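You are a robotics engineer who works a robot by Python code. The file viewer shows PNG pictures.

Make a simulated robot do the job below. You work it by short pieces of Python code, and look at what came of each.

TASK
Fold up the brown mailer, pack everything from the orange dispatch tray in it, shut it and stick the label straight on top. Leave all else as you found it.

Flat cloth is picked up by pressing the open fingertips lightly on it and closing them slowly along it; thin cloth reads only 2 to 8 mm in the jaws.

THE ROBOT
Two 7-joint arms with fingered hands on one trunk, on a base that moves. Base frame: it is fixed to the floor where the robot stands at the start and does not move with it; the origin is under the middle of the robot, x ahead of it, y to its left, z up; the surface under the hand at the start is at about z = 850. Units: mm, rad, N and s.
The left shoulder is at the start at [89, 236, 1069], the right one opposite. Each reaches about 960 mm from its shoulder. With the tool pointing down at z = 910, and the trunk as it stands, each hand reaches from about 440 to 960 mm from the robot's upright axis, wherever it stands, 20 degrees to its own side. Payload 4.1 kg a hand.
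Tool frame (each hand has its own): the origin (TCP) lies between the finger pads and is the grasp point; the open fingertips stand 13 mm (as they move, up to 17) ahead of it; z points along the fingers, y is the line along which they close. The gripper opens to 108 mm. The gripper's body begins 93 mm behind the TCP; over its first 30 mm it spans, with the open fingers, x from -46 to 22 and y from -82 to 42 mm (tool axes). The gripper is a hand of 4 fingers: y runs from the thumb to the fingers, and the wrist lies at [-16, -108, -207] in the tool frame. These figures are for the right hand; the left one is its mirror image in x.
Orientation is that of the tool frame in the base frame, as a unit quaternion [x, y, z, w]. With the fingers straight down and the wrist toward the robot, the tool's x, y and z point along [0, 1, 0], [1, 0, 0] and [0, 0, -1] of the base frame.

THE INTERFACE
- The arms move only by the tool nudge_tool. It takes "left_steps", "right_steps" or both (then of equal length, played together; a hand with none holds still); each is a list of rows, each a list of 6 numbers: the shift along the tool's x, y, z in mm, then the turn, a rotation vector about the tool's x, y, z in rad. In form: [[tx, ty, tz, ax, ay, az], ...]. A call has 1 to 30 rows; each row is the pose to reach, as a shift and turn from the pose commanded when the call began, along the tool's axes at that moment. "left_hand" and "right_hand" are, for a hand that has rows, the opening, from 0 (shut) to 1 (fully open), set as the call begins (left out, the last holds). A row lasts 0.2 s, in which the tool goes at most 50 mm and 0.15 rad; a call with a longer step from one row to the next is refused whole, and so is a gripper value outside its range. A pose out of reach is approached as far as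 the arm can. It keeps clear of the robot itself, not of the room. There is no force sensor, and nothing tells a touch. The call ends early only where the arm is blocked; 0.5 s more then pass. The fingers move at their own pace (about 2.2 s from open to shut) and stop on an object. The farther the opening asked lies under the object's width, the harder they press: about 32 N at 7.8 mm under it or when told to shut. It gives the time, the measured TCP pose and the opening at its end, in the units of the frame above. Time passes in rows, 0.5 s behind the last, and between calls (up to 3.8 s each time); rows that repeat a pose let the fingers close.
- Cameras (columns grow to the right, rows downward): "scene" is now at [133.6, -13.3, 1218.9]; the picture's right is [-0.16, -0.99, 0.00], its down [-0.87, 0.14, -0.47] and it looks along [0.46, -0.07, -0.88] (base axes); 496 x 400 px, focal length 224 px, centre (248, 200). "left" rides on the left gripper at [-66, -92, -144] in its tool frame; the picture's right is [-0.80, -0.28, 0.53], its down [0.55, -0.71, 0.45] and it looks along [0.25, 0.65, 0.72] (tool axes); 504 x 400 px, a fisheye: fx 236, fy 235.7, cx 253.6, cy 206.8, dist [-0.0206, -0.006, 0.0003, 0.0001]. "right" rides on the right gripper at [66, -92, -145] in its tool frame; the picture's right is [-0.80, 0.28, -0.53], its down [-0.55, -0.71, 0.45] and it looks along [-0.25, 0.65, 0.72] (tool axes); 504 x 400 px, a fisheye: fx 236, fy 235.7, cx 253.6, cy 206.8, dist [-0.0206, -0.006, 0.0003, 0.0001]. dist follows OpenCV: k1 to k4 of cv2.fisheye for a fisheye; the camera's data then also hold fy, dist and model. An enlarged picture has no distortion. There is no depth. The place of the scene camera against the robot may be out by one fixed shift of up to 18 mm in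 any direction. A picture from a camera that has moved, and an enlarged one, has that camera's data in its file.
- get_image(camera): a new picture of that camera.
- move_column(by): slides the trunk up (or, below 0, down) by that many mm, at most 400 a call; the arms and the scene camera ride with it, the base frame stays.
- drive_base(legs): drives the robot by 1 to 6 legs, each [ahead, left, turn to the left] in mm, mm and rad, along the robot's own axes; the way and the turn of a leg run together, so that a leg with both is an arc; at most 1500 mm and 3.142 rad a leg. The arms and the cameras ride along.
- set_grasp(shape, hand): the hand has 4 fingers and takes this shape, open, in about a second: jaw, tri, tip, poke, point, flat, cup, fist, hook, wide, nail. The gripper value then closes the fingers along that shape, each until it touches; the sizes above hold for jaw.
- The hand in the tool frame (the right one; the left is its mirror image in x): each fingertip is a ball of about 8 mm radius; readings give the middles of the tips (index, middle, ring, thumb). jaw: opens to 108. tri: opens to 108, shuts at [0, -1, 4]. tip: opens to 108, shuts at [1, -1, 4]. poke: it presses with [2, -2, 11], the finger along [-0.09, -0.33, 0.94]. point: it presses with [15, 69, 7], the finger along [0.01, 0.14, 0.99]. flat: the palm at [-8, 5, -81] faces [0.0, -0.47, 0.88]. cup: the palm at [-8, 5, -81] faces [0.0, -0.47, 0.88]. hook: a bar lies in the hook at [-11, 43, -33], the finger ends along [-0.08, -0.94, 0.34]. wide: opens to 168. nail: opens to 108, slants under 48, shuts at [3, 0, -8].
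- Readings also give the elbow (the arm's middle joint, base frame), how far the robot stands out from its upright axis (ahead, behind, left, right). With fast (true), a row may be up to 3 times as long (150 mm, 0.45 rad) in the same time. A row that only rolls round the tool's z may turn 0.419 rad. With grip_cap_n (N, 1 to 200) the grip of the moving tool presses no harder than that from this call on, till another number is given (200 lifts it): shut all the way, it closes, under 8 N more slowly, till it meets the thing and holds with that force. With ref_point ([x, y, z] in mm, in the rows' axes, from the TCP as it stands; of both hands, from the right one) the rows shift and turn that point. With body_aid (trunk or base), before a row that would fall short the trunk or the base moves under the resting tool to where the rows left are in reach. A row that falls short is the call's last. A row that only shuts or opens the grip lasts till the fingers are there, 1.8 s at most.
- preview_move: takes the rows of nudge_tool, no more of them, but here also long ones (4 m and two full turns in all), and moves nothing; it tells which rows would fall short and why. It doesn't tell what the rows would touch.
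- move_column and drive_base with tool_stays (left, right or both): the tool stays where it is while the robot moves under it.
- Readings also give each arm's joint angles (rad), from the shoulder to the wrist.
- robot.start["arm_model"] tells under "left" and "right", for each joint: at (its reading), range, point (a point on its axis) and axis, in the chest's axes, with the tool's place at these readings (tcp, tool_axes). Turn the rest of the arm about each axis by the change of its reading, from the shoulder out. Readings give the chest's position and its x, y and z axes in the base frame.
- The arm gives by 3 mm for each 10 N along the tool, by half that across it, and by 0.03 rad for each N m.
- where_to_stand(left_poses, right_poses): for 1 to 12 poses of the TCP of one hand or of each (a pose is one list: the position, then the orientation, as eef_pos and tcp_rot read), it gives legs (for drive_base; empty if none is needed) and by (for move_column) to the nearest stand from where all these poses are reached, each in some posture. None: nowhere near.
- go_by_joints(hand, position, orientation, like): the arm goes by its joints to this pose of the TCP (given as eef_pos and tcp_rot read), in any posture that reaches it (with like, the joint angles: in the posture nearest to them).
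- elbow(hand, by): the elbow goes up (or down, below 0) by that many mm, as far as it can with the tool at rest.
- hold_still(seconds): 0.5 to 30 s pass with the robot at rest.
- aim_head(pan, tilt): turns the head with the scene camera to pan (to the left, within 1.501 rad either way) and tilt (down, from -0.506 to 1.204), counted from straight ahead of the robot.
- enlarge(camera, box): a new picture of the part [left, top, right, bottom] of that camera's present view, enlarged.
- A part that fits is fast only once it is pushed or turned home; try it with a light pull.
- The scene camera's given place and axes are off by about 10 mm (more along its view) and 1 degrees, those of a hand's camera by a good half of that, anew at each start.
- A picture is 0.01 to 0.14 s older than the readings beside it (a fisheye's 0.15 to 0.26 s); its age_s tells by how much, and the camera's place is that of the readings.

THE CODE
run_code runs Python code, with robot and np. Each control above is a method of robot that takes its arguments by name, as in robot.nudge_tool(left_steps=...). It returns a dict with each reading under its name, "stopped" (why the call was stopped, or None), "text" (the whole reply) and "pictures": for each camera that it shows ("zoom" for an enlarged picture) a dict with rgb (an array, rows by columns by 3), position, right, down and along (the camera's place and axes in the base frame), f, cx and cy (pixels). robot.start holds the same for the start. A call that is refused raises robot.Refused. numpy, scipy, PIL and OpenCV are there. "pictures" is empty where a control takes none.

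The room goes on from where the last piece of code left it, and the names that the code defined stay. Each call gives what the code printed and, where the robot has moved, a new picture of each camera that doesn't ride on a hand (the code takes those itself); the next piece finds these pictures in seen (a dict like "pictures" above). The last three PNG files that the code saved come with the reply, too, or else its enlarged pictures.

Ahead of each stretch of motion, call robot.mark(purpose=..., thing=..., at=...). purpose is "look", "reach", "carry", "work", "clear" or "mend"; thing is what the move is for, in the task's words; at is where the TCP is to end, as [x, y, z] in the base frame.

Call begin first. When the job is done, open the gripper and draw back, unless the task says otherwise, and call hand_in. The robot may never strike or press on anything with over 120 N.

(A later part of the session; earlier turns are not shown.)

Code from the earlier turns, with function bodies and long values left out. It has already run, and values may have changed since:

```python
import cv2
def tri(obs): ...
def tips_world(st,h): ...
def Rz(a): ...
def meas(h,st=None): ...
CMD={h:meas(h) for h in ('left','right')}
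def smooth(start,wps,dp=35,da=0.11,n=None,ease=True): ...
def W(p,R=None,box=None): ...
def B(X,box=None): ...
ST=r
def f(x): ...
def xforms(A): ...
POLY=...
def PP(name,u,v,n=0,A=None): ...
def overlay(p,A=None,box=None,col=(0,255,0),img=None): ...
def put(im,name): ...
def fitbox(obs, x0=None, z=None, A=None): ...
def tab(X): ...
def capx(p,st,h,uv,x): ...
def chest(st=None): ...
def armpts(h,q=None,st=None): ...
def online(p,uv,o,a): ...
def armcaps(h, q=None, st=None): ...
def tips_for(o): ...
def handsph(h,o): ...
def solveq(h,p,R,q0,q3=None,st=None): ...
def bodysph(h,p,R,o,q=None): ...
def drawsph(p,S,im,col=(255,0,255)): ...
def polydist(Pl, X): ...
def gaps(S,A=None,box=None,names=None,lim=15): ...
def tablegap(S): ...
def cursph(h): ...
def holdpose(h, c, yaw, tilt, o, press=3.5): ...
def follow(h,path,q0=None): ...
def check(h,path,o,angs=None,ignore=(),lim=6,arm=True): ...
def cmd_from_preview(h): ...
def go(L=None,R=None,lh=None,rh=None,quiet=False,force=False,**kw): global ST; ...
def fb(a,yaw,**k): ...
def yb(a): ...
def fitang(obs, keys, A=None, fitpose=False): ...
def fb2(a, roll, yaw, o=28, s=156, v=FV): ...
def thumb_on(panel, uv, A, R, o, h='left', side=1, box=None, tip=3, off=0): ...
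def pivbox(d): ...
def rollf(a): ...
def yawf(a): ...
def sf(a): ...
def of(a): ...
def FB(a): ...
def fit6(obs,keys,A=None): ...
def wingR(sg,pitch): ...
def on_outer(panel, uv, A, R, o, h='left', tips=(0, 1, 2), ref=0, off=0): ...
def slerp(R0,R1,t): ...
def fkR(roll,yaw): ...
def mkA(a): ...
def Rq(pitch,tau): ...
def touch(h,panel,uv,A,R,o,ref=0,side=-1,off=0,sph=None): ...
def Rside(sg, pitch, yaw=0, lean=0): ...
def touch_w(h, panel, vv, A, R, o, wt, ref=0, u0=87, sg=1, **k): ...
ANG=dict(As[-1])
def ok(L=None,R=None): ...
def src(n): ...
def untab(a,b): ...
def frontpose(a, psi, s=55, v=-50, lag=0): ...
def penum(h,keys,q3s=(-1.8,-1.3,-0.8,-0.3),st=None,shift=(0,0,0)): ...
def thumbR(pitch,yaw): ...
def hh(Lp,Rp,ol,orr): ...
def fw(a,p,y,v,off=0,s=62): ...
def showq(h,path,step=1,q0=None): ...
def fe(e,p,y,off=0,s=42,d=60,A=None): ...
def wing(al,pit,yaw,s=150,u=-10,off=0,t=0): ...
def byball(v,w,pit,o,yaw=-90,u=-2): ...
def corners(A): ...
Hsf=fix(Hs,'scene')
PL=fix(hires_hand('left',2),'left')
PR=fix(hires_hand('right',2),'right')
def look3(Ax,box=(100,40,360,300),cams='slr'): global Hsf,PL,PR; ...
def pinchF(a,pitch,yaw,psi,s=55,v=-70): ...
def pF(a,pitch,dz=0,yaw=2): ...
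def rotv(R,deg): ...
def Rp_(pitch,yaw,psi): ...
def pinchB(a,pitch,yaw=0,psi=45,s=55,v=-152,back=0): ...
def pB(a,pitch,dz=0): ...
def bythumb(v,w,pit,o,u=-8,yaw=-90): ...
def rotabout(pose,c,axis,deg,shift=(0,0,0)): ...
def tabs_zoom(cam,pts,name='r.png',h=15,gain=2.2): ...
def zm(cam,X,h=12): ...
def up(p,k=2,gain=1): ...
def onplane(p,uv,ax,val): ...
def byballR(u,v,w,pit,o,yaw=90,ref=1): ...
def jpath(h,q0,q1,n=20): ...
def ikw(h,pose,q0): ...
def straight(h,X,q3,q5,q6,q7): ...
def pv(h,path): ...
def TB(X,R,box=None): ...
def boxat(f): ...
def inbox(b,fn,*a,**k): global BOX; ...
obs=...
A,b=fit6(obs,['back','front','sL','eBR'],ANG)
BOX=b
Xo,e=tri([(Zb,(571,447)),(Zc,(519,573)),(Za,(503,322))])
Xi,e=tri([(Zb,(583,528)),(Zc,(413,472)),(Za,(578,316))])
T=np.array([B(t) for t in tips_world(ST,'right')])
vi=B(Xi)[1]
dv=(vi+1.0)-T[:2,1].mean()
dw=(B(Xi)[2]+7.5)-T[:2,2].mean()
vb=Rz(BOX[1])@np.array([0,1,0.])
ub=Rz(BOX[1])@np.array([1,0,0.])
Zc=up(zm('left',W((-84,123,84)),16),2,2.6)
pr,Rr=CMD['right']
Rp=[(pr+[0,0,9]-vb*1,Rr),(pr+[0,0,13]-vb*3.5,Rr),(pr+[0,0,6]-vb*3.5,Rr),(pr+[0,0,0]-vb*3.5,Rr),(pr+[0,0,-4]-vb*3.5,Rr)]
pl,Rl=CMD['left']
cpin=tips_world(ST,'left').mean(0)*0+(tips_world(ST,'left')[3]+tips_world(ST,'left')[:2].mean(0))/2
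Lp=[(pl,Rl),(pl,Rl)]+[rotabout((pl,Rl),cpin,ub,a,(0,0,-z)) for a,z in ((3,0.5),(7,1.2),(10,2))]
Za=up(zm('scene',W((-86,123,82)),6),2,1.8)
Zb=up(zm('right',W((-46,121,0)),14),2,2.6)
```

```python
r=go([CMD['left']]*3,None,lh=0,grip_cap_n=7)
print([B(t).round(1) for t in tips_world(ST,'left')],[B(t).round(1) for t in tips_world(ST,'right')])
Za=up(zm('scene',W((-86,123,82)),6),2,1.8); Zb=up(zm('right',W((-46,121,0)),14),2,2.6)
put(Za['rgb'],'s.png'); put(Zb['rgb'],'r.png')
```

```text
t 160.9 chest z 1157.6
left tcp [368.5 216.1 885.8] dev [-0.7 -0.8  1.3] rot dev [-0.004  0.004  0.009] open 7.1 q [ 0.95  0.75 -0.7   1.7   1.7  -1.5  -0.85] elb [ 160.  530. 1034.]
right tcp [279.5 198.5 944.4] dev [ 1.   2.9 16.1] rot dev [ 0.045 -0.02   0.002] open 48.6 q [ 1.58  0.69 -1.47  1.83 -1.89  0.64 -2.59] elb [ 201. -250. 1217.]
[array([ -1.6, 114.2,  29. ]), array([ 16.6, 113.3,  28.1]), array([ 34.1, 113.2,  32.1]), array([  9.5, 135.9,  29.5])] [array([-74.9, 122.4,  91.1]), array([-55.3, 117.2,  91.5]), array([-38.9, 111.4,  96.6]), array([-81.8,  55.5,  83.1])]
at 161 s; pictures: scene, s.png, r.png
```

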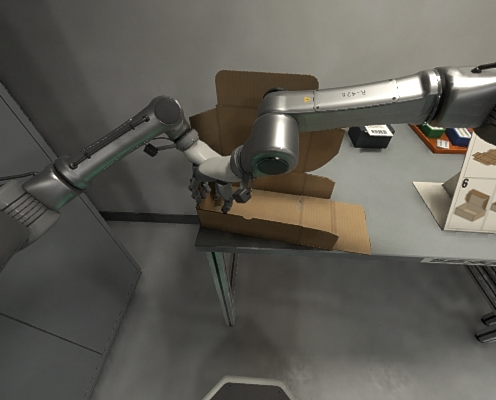

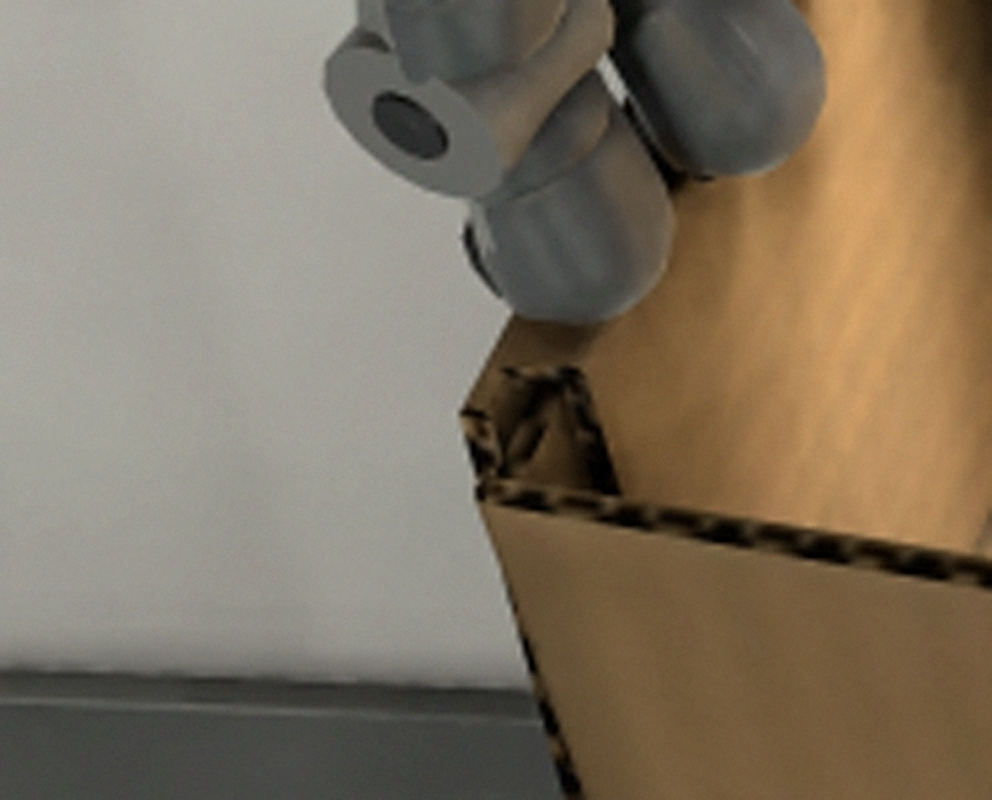

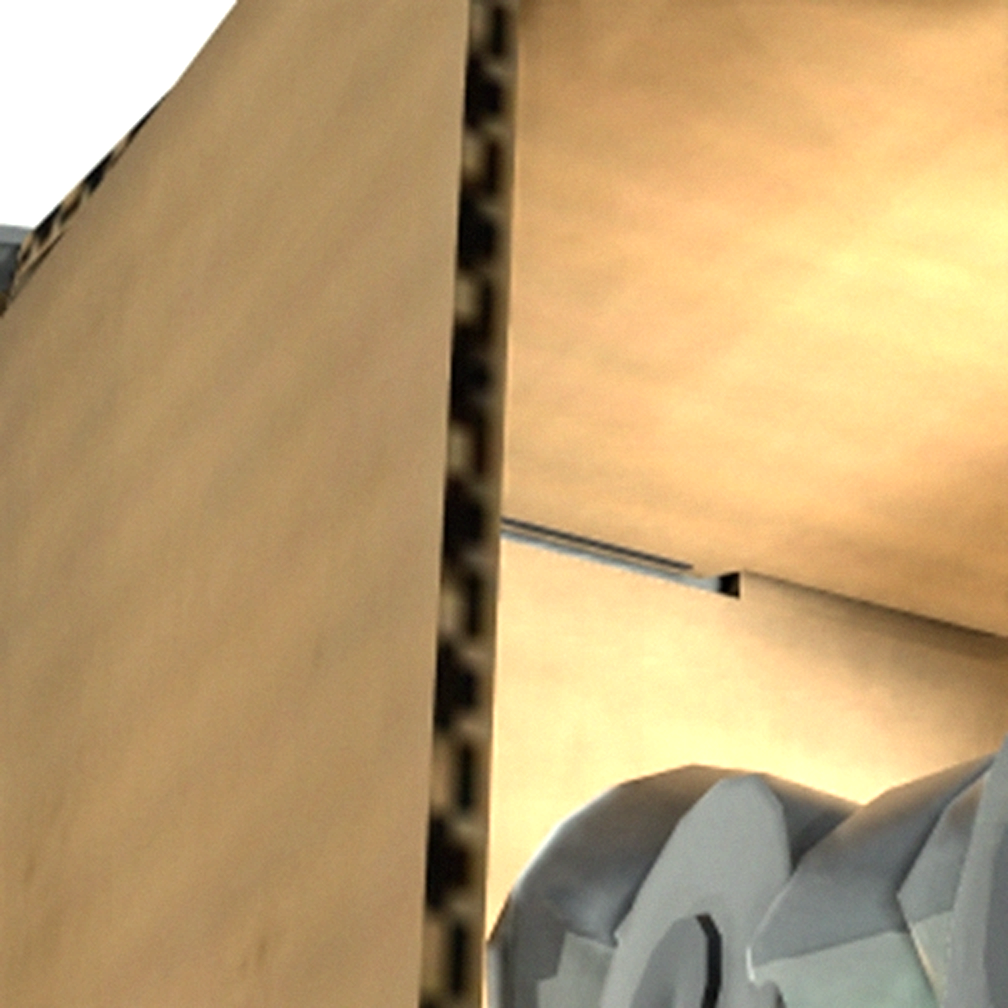

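```python
pl,Rl=CMD['left']
go([(pl+[0,0,-2],Rl),(pl+[0,0,-3.5],Rl)],None,lh=0,grip_cap_n=18,quiet=True)
pr,Rr=CMD['right']; ring=np.array(ST['right_fingertips'])[2]*0+tips_for(50)[2]
def ringat(u,v,w): return (W((u,v,w))-Rr@ring-np.array([0.9,1.8,1.5]),Rr)
Rw=[ringat(-42,112,108),ringat(-90,110,106),ringat(-112,108,88),ringat(-108,108,68)]
Rp=smooth(CMD['right'],Rw,dp=26)+[ringat(-101,108,68),ringat(-96,108,68),ringat(-92.5,108,68)]
print(len(Rp),ok(None,Rp)); qs=check('right',Rp[1:-3],50,lim=8); hh([CMD['left']],Rp,8,50)
robot.mark(purpose='work',thing='front wall of the brown mailer (push upright so its ear lets the top fold down)',at=[float(x) for x in Rp[-1][0]])
go(None,Rp,grip_cap_n=200)
print([B(t).round(1) for t in tips_world(ST,'left')],[B(t).round(1) for t in tips_world(ST,'right')])
look3(dict(ANG,front=90),cams='sl')
```

```text
9 OK
right 5 rows; tight: {'front': (2.3, 26, 4), 'eFL': (7.4, 26, 4)} | q end [ 1.66  0.62 -1.56  1.99 -2.1   0.69 -2.23] elbow y -223.0 -216.0
hand-hand [15. 28. 53. 77. 85. 81. 74. 69. 66.]
t 164.1 chest z 1157.6
left tcp [369.6 216.9 885.1] dev [0.4 0.  4.1] rot dev [-0.006  0.003  0.004] open 6.7 q [ 0.95  0.75 -0.7   1.7   1.7  -1.5  -0.85] elb [ 164.  527. 1035.]
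right tcp [225.2 207.7 917. ] dev [-0.6  2.9  0.9] rot dev [ 0.006 -0.004  0.004] open 49.2 q [ 1.57  0.64 -1.47  1.96 -2.07  0.75 -2.35] elb [ 207. -233. 1210.]
[array([ -2.5, 116.8,  28.2]), array([ 18.1, 113.9,  28.2]), array([ 35.1, 113.3,  31.2]), array([  8.8, 135.3,  29.7])] [array([-127.9,  118.4,   62.3]), array([-111.4,  115.3,   64.2]), array([-94.9, 109.7,  68.4]), array([-136.8,   53. ,   57.1])]
at 164 s; pictures: scene, s.png, l.png
```

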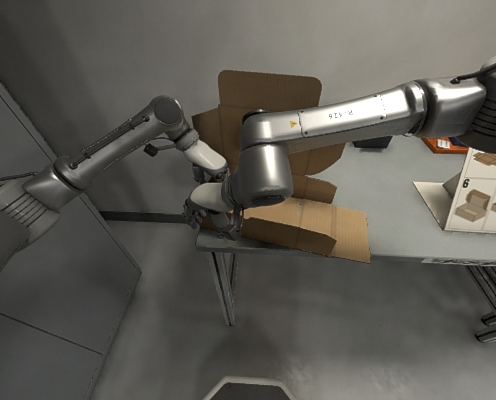

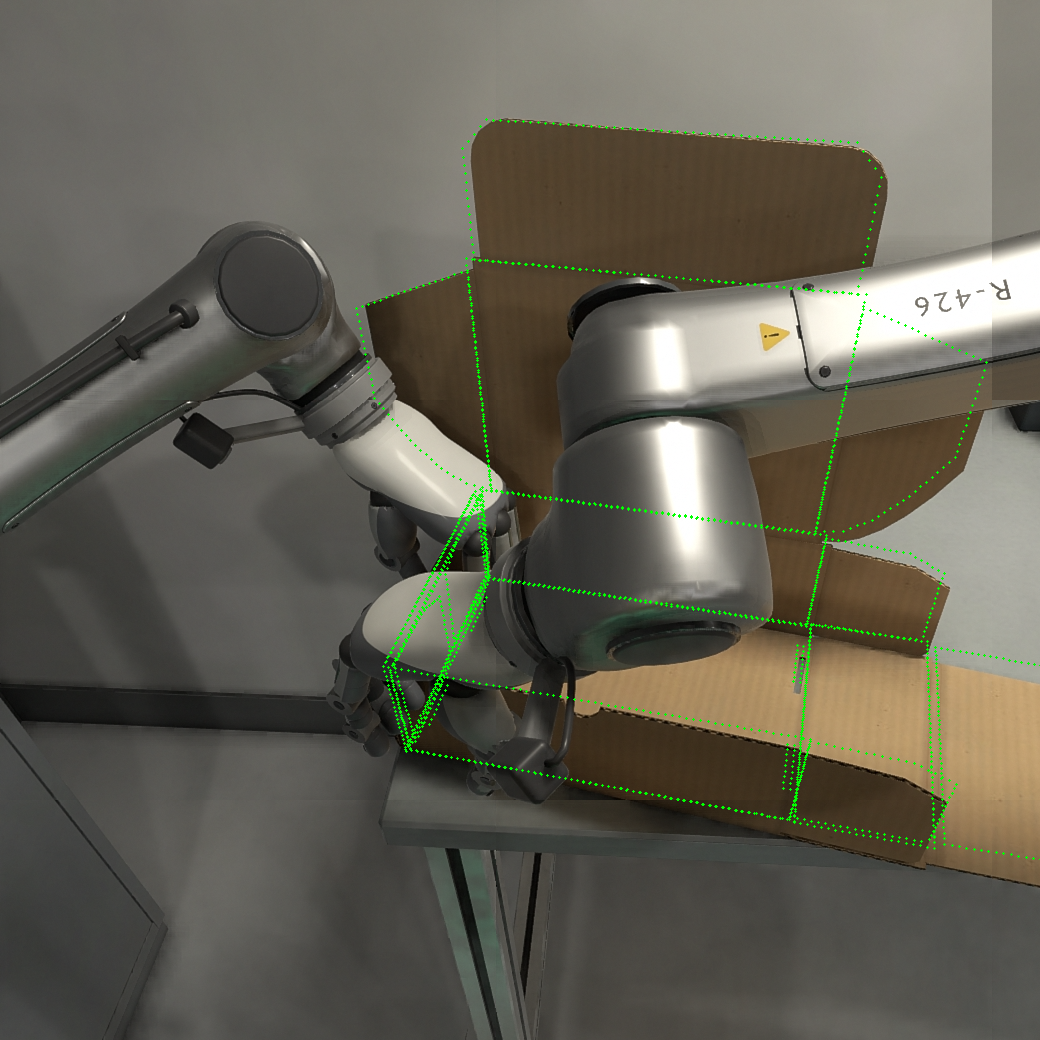

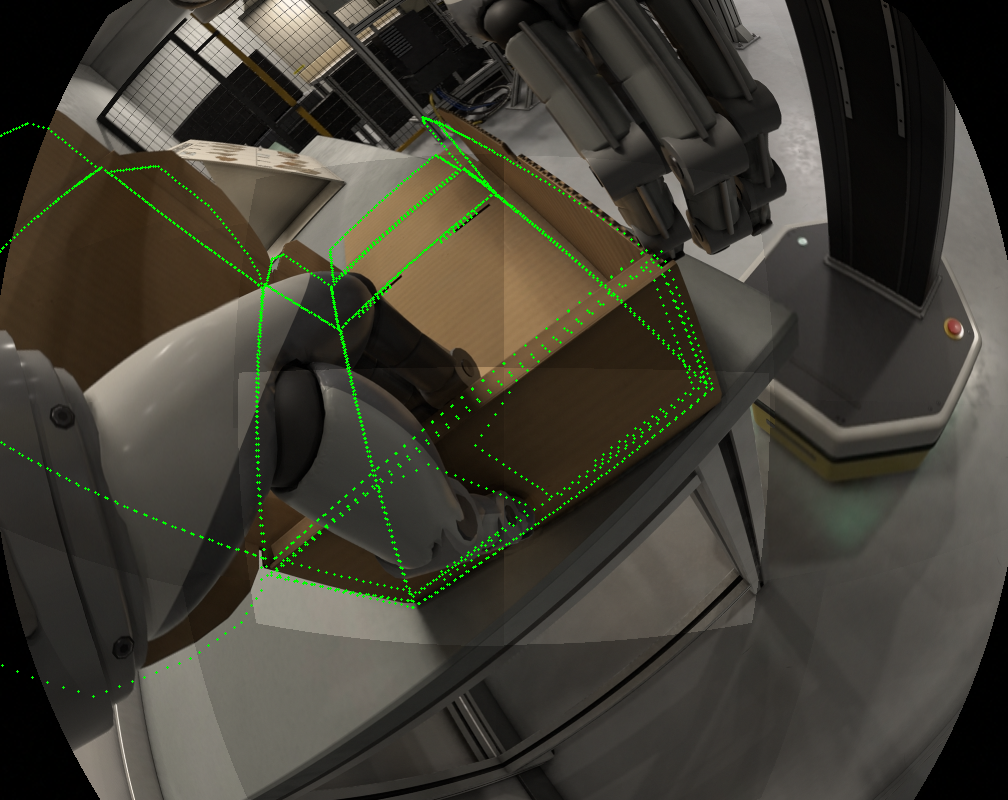

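```python
obs=[(Hsf,'fL',(306.5,190.5),(365,305)),(Hsf,'base',(28,-121.7),(797,693)),(Hsf,'front',(-169,-15),(601,707)),(Hsf,'eFR',(-151.5,-207.5),(946,803)),(Hsf,'eFR',(-90,-204),(922,866)),(Hsf,'eBR',(151.5,-207.5),(949,588)),(Hsf,'eBR',(90,-204),(928,655)),(Hsf,'back',(169,-125),(829,546)),(Hsf,'fR',(243,-190.5),(964,470)),
(PL,'base',(87,128),(414,603)),(PL,'base',(-87,128),(721,398)),(PL,'front',(-169,125),(674,254)),(PL,'eFR',(-151.5,-207.5),(435,111))]
A,b=fit6(obs,['back','front'],dict(ANG,front=89)); BOX=b; ANG.update({k:float(A[k]) for k in ('back','front')}); print(tab(BOX[0]))
Zc=up(zm('left',W((-86,125,80)),18),2,2.6); put(Zc['rgb'],'l.png')
```

```text
{'back': 85.3, 'front': 87.9} xy [328.6 100.1] yaw -15.0 dz,pitch,roll [ 2.5  1.4 -0.5] res [-2.  0. -1.  2.  0.  5.  2.  1. -8. -5.  1. -0. -6.  0.  1. -0. -3. -2.  0. -1. -1. -2. -4.  1.  4. -5.]
[ 112.5 -141.1]
at 164 s; pictures: l.png
```

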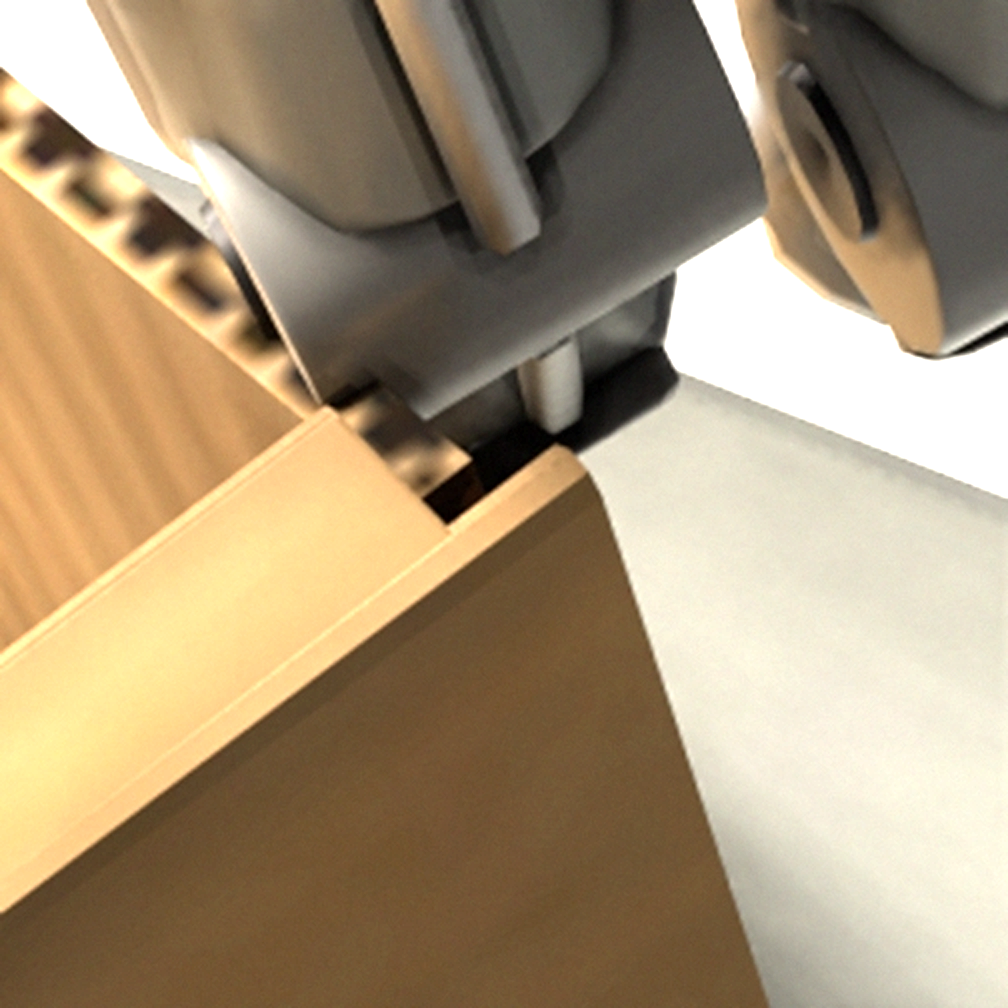

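```python
import inspect
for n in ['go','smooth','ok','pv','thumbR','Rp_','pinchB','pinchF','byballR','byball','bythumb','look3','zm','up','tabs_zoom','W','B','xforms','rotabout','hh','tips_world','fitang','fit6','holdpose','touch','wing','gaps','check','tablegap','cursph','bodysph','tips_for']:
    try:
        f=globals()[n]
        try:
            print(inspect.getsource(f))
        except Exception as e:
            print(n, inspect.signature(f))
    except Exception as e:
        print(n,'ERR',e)
print(BOX, ANG)
print(POLY)
```

```text
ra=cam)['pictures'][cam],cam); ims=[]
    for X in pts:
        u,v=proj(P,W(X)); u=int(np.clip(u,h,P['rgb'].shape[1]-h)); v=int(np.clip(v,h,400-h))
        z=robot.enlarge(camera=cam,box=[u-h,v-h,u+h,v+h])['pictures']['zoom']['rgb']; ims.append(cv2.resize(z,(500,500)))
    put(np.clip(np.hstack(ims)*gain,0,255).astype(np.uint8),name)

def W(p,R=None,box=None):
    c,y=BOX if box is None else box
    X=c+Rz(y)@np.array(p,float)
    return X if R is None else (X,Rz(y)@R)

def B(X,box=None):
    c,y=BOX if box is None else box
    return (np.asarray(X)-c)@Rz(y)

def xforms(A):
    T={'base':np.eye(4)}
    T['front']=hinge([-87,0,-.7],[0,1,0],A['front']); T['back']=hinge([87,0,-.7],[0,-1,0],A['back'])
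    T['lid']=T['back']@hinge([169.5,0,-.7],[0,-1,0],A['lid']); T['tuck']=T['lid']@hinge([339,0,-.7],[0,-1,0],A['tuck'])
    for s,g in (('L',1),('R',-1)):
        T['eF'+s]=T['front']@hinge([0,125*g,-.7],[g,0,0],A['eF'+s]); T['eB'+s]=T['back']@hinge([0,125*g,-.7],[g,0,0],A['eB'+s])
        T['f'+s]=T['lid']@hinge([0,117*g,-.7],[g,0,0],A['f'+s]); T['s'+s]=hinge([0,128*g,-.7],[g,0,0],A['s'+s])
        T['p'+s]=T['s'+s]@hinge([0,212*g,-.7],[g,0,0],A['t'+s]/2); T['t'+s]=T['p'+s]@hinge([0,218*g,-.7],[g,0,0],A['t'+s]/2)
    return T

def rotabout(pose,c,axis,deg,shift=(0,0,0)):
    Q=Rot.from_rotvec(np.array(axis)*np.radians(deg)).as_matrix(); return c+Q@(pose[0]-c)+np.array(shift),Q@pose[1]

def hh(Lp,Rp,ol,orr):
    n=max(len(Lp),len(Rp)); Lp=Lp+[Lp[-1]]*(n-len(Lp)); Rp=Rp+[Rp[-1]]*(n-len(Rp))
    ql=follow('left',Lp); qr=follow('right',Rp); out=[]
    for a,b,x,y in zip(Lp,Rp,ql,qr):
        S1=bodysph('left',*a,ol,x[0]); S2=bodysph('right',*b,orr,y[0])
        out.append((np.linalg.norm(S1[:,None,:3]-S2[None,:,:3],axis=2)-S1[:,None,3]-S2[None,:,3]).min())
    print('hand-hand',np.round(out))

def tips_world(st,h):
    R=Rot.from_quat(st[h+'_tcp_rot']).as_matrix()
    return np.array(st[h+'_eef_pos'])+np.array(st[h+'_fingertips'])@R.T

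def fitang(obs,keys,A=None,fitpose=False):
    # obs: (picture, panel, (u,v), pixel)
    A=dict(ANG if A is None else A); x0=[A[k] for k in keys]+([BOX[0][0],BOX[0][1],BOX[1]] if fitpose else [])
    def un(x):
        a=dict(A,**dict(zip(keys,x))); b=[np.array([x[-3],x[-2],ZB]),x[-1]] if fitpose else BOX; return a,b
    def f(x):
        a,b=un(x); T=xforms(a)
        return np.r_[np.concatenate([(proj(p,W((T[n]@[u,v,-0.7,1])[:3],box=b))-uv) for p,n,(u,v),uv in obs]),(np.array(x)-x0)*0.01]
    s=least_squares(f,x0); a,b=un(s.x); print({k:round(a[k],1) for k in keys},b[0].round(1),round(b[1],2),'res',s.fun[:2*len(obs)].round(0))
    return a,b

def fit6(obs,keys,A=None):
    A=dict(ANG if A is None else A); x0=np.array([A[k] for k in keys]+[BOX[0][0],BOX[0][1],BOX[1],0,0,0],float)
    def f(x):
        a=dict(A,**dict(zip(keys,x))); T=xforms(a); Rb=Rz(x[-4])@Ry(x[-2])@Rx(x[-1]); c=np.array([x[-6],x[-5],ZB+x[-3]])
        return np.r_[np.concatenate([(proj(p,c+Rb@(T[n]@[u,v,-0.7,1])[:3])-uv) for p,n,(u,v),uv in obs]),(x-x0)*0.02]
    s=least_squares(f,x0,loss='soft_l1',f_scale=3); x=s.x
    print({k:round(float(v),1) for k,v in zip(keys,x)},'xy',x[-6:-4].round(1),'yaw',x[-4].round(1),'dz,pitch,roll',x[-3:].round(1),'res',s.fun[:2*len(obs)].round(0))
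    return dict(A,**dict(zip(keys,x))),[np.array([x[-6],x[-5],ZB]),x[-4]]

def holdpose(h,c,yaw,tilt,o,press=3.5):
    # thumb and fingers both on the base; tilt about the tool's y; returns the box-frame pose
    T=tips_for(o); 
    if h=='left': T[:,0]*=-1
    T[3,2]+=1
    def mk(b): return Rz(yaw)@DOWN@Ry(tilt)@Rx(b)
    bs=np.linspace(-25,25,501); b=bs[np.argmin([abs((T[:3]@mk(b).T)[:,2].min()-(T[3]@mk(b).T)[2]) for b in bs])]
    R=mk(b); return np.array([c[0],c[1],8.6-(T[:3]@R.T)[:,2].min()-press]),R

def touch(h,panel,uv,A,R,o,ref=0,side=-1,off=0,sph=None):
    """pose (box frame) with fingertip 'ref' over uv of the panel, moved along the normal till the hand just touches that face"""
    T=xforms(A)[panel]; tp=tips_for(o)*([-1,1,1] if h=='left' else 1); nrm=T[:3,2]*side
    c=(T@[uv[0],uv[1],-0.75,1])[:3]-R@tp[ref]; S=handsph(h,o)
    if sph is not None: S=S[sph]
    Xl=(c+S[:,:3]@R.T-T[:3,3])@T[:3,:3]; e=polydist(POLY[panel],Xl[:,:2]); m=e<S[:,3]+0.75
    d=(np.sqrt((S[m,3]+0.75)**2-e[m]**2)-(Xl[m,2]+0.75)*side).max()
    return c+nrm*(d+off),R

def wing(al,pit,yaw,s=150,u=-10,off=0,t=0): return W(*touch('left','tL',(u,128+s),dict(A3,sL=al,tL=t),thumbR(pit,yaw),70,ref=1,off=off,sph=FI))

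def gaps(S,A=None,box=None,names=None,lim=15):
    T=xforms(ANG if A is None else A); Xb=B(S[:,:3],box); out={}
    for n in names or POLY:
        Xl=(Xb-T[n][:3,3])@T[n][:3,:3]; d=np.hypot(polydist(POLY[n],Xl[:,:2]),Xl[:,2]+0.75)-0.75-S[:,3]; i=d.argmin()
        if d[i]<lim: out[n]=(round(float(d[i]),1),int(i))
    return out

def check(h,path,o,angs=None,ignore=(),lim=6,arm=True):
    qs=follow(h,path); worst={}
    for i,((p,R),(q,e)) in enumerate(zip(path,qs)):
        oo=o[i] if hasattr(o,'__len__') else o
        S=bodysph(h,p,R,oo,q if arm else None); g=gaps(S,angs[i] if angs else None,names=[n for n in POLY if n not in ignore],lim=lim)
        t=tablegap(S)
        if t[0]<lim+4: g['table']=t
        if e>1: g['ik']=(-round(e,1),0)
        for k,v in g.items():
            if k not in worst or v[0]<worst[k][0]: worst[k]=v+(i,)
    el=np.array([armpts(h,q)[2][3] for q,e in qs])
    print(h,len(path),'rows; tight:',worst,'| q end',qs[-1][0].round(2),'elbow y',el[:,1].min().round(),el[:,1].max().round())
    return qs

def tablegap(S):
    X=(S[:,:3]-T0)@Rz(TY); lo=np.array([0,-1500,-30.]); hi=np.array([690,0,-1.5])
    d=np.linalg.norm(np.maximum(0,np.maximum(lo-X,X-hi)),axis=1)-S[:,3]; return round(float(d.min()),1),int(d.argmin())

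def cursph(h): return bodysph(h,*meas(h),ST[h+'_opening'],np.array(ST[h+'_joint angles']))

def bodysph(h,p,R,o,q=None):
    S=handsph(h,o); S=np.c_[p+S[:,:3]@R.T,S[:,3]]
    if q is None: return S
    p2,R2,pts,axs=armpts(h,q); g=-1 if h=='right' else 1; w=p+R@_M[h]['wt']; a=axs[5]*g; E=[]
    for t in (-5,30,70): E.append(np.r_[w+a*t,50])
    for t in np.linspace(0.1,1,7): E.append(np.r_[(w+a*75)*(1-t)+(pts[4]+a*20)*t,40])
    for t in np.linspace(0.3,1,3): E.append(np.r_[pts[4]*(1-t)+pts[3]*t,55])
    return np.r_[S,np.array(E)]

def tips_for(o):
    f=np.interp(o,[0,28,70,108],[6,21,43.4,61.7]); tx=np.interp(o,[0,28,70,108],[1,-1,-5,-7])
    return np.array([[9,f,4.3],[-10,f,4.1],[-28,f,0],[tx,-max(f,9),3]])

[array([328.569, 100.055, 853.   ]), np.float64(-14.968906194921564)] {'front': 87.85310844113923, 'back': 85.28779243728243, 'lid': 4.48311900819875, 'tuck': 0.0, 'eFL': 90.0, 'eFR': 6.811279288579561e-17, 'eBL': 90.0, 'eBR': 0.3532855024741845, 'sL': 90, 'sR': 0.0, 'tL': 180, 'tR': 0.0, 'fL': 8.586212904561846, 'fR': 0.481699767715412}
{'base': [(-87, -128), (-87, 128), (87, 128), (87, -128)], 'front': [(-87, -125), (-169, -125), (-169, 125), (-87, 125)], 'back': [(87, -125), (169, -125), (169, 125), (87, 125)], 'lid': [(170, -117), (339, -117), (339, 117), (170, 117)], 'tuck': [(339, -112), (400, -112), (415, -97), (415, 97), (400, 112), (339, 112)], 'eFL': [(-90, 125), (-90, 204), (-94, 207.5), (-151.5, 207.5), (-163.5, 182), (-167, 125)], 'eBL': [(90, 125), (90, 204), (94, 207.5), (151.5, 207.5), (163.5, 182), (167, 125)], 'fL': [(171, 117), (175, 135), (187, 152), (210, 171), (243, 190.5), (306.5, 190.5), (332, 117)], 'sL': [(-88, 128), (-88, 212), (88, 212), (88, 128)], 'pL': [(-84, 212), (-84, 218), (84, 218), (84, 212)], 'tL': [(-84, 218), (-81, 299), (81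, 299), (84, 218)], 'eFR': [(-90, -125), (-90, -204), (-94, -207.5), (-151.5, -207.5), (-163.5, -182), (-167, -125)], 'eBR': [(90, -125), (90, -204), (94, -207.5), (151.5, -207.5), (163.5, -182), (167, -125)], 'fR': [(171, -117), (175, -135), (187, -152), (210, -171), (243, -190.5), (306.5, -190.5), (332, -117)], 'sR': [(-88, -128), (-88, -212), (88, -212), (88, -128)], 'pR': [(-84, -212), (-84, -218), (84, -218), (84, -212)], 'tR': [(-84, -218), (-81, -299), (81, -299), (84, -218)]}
at 164 s; pictures: none, as the robot has not moved
```

```python
A=dict(ANG,front=91.5)
look3(A,BOX,cams='slr')
```

```text
Traceback (most recent call last):
  File "code144", line 3, in <module>
    look3(A,BOX,cams='slr')
    ~~~~~^^^^^^^^^^^^^^^^^^
  File "code98", line 6, in look3
    if 's' in cams: Hsf=fix(hires(box,4),'scene'); put(overlay(Hsf,Ax),'s.png')
                            ~~~~~^^^^^^^
  File "code5", line 5, in hires
    l,t,r_,b=box
    ^^^^^^^^
ValueError: not enough values to unpack (expected 4, got 2)
at 164 s; pictures: none, as the robot has not moved
```

```python
look3(A,(100,80,400,340),cams='slr')
```

```text
at 164 s; pictures: s.png, l.png, r.png
```

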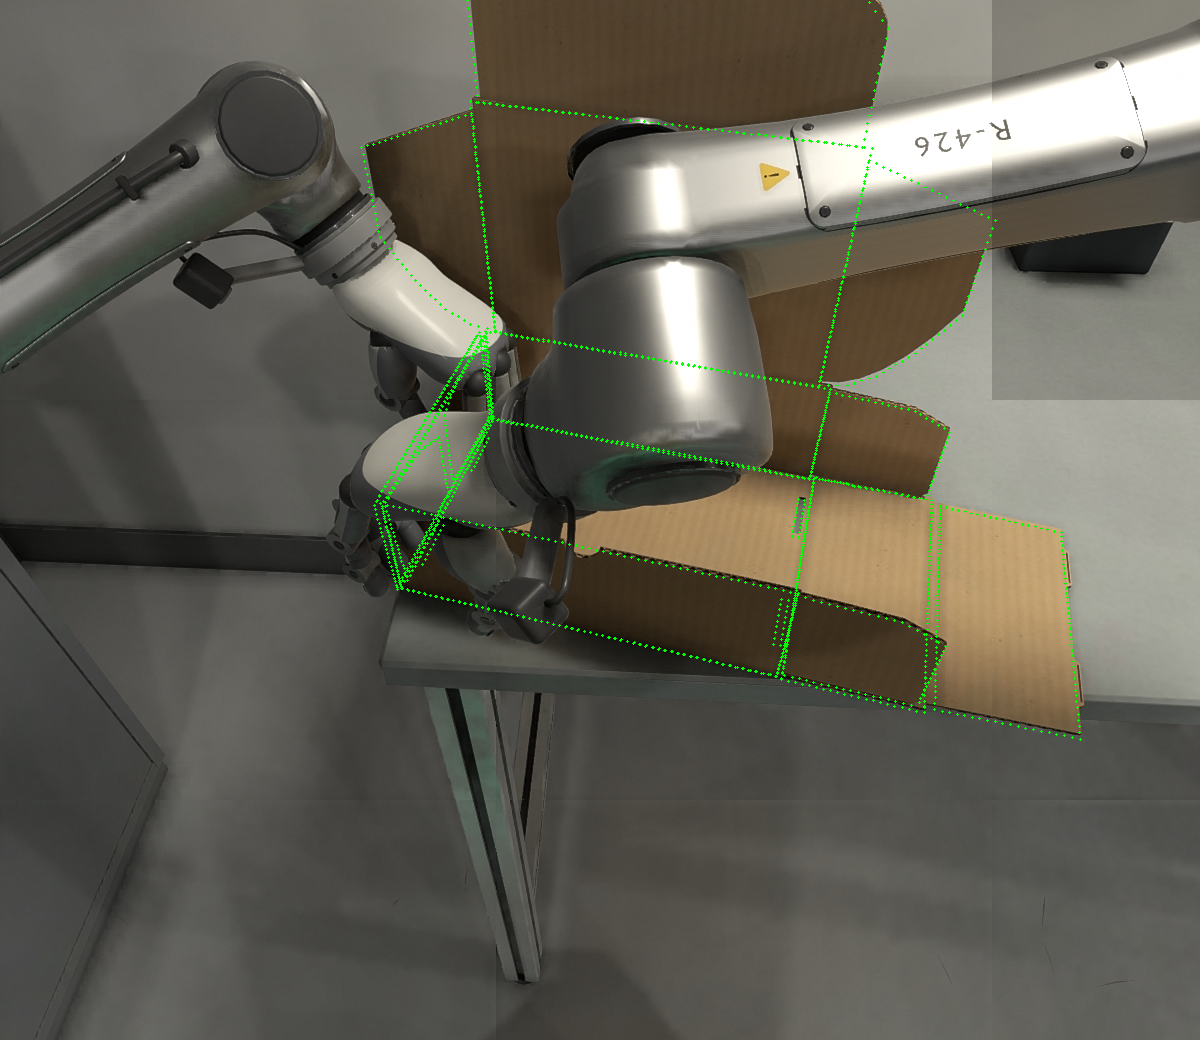

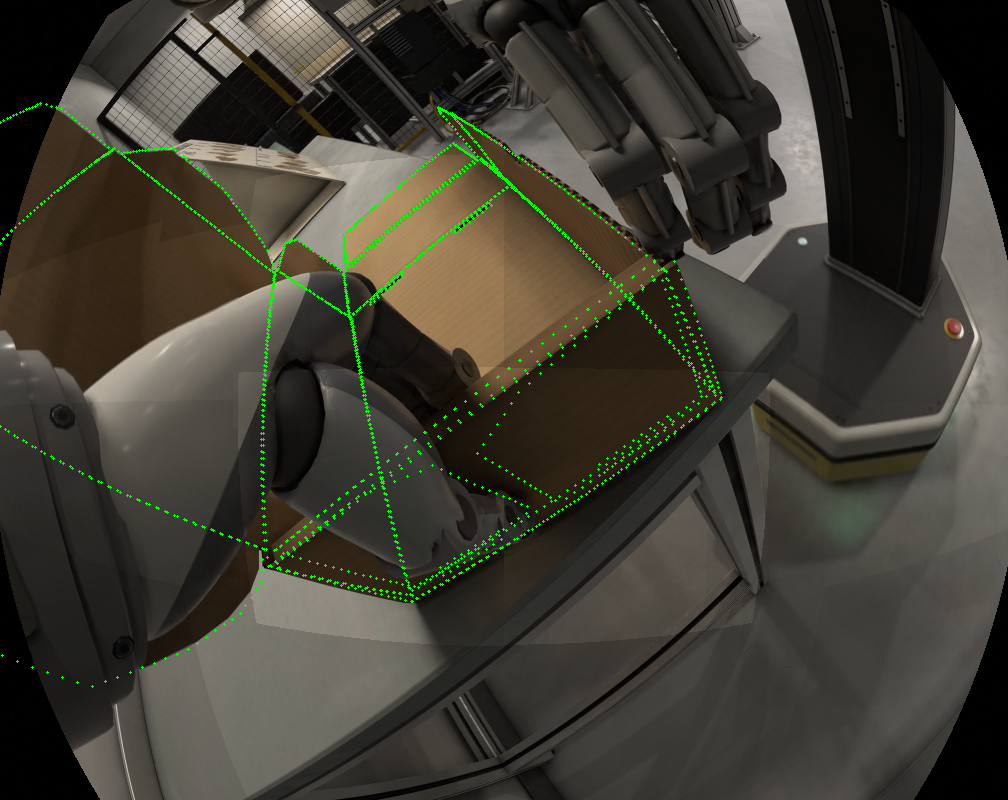

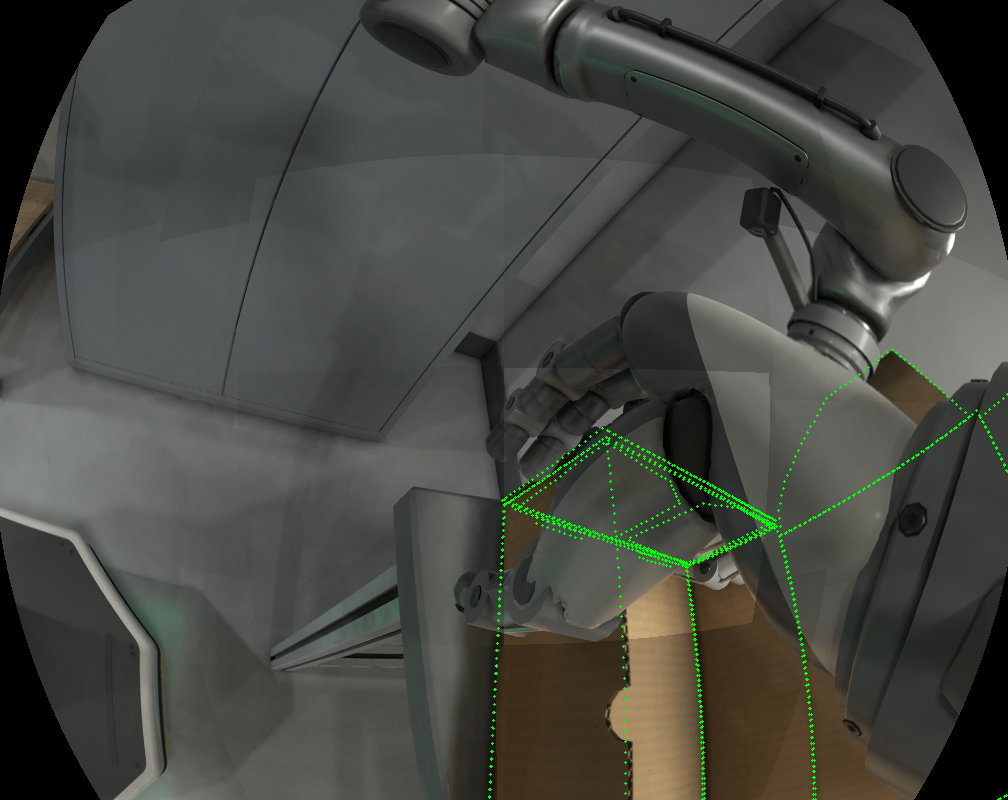

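```python
ANG['front']=91.0
pR,RR=CMD['right']; print(B(pR).round(1), (Rz(-BOX[1])@RR).round(2))
pb=B(pR); Rb=Rz(-BOX[1])@RR
w1=W(pb+[-8,-2,6],Rb)
w2=W(pb+[-14,-25,55],Rb)
w3=W([-60,-60,150],Rp_(92,40,15))
w4=W([5,-190,122],Rp_(95,8,34))
w5=pinchB(85,98,4,52,back=88)
pa=smooth(CMD['right'],[w1,w2,w3,w4,w5],dp=40,da=0.13)
print(len(pa),ok(R=pa))
qs=check('right',pa,48,lim=12)
hh([CMD['left']],pa,8,48)
for s,v in [(55,-152),(45,-140),(55,-140)]:
    pb_=[pinchB(85,98,4,52,s=s,v=v,back=b) for b in (88,60,30,0)]
    print(s,v,B(pb_[-1][0]).round(1)); 
    for p in pb_: print('   ',gaps(bodysph('right',*p,46),lim=14))
```

```text
[-126.4   74.6   63.1] [[-0.97  0.23  0.02]
 [ 0.23  0.97  0.1 ]
 [ 0.    0.1  -0.99]]
17 OK
right 17 rows; tight: {'front': (8.0, 25, 0)} | q end [ 1.01  1.42 -1.29  1.77 -1.17  0.29 -2.38] elbow y -480.0 -231.0
hand-hand [ 77.  84.  81.  79.  84.  90.  97. 110. 131. 154. 178. 202. 226. 249. 265. 280. 287.]
55 -152 [  91.8 -152.    54.1]
    {}
    {}
    {}
    {}
45 -140 [  90.9 -140.    44.1]
    {}
    {}
    {}
    {}
55 -140 [  91.8 -140.    54.1]
    {}
    {}
    {}
    {}
at 164 s; pictures: scene
```

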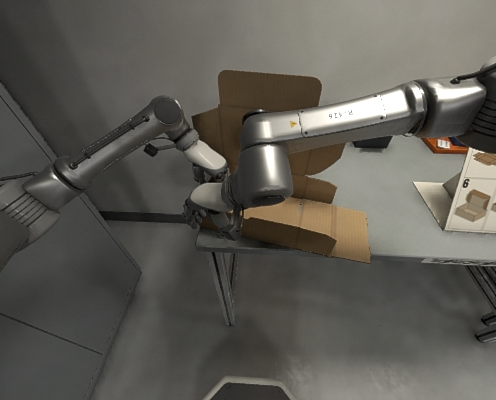

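```python
C0=np.array([273,-394,851.]); C1=np.array([243,-817,851.]); C2=np.array([420,-400,1115.])
_e1=(C1-C0); _e2=(C2-C0)
_g=np.array([C0+a*_e1+b*_e2 for a in np.linspace(0,1,43) for b in np.linspace(0,1,31)])
_n=np.cross(_e1,[0,0,1.]); _n/=np.linalg.norm(_n); _n*=np.sign(_n[0])
_g2=np.array([C0+a*_e1+b*_n*195 for a in np.linspace(0,1,43) for b in np.linspace(0,1,20)])
_g3=np.array([(C2+a*_e1)*(1-b)+(C0+a*_e1+_n*195)*b for a in np.linspace(0,1,43) for b in np.linspace(0,1,28)])
from scipy.spatial import cKDTree
CARD=cKDTree(np.r_[_g,_g2,_g3])
def cardgap(h,path,o):
    qs=follow(h,path); out=[]
    for (p,R),(q,e) in zip(path,qs):
        S=bodysph(h,p,R,o,q); out.append((CARD.query(S[:,:3])[0]-S[:,3]).min())
    return np.round(out)
print(cardgap('right',pa,48))
pb_=[pinchB(85,98,4,52,s=55,v=-148,back=b) for b in (66,40,18,4,0)]
print(cardgap('right',pb_,46))
print(handsph('right',46).shape)
```

```text
[242. 261. 272. 272. 270. 267. 265. 262. 259. 257. 253. 246. 226. 186. 133.  83.  62.]
[63. 70. 82. 92. 95.]
(66, 4)
at 164 s; pictures: none, as the robot has not moved
```

```python
pa=smooth(CMD['right'],[w1,w2,w3,w4,pinchB(85,98,4,52,v=-148,back=80),pinchB(85,98,4,52,v=-148,back=0)],dp=40,da=0.13)
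print(len(pa),ok(R=pa)); check('right',pa,46,lim=12); print(cardgap('right',pa,46))
robot.mark(purpose='reach',thing='back wall of the mailer, by its right ear',at=[float(x) for x in pa[-1][0]])
go(R=pa,rh=46/108)
look3(ANG,(140,60,380,300),cams='slr')
```

```text
19 OK
right 19 rows; tight: {'front': (8.2, 25, 0)} | q end [ 1.32  1.25 -1.64  1.77 -1.86  0.15 -1.55] elbow y -474.0 -231.0
[242. 261. 272. 272. 270. 267. 265. 262. 259. 257. 253. 245. 222. 181. 127.  78.  61.  78. 102.]
t 169.2 chest z 1158.5
left tcp [369.6 216.1 884.7] dev [ 0.4 -0.8  3.7] rot dev [-0.004  0.002  0.009] open 7.1 q [ 0.96  0.76 -0.71  1.71  1.71 -1.5  -0.85] elb [ 159.  530. 1034.]
right tcp [377.7 -65.6 906. ] dev [-1.3  1.  -1.1] rot dev [ 0.002 -0.003  0.002] open 46.5 q [ 1.22  1.26 -1.51  1.79 -1.86  0.22 -1.61] elb [  58. -444. 1180.]
at 169 s; pictures: scene, s.png, l.png, r.png
```

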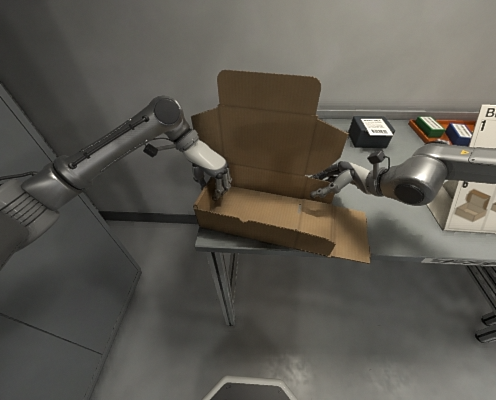

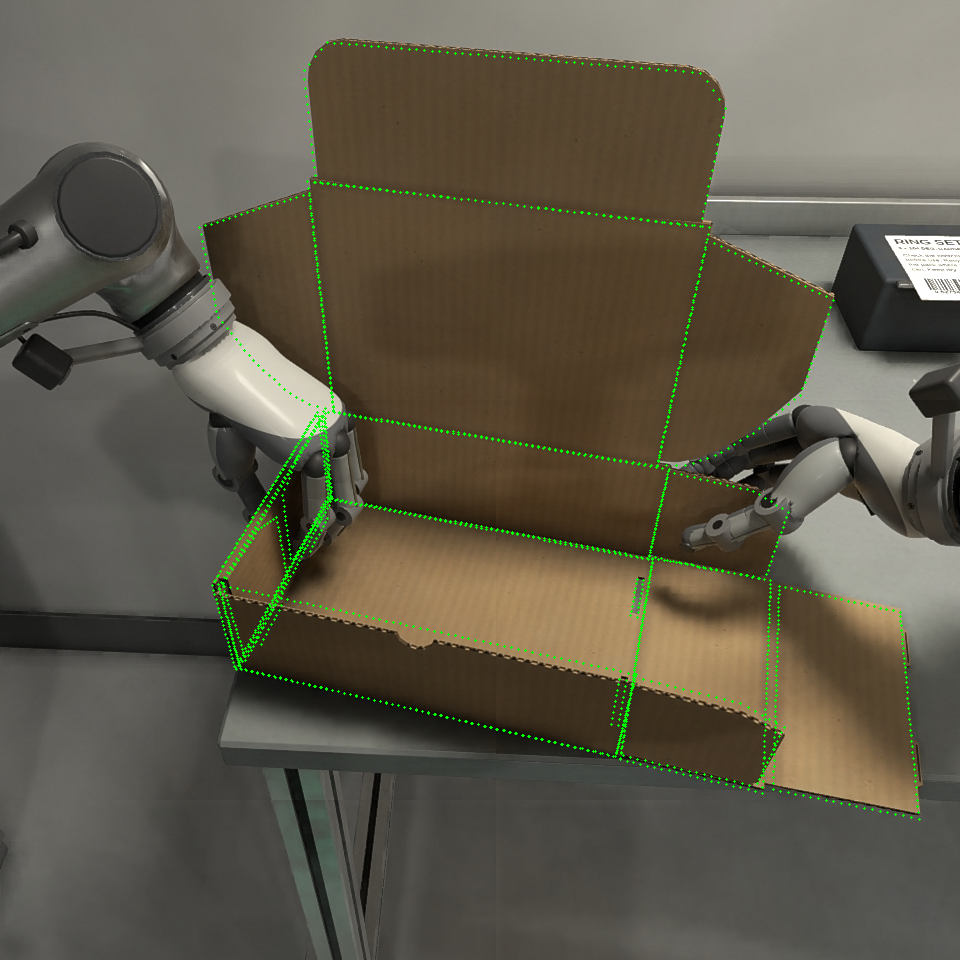

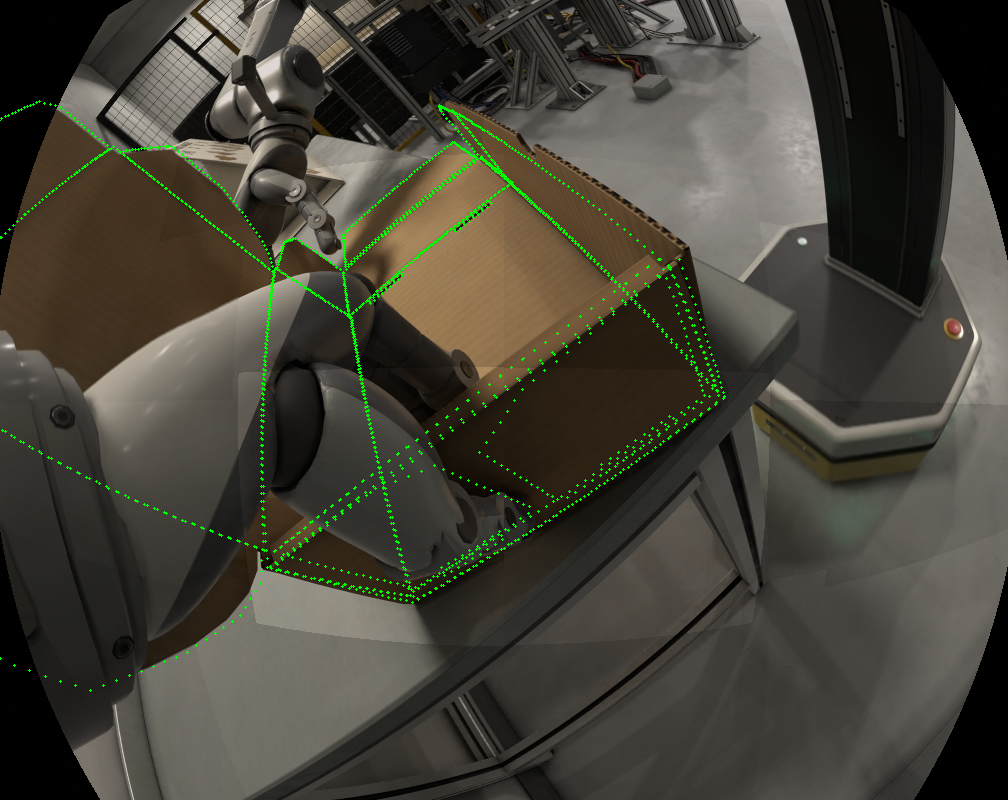

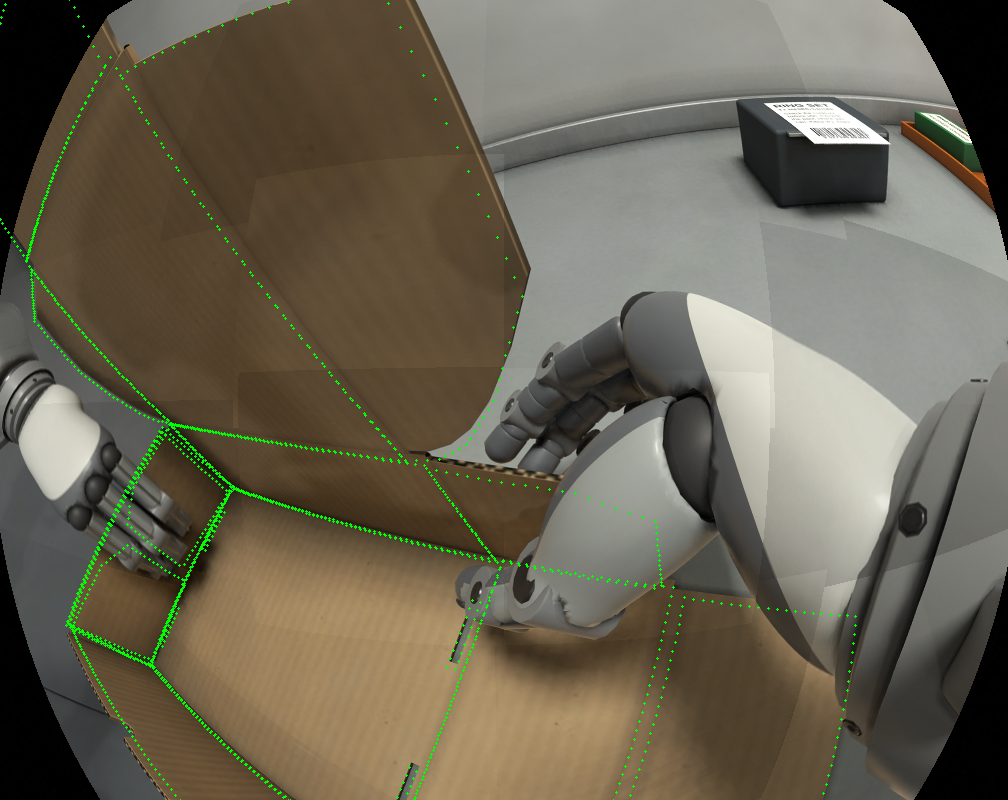

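```python
ANG['front']=85.
z1=zm('right',W([-46,121,3]),h=16); z2=zm('right',W([-84,124,80]),h=16); z3=zm('right',W([84,124,80]),h=16); z4=zm('right',W([50,121,3]),h=16)
def pan4(zs,gain=2.0,name='z.png',sz=(744,600)):
    ims=[np.clip(cv2.resize(z['rgb'],sz,interpolation=cv2.INTER_CUBIC)*float(gain),0,255).astype(np.uint8) for z in zs]
    while len(ims)%2: ims.append(np.zeros_like(ims[0]))
    put(np.vstack([np.hstack(ims[i:i+2]) for i in range(0,len(ims),2)]),name)
pan4([z1,z4,z2,z3],2.0,'z.png')
z5=zm('scene',W([-46,121,3]),h=14); z6=zm('scene',W([-84,124,80]),h=14); z7=zm('left',W([-84,124,82]),h=20); z8=zm('left',W([84,124,82]),h=20)
pan4([z5,z6,z7,z8],2.0,'z2.png')
```

```text
at 169 s; pictures: z.png, z2.png
```

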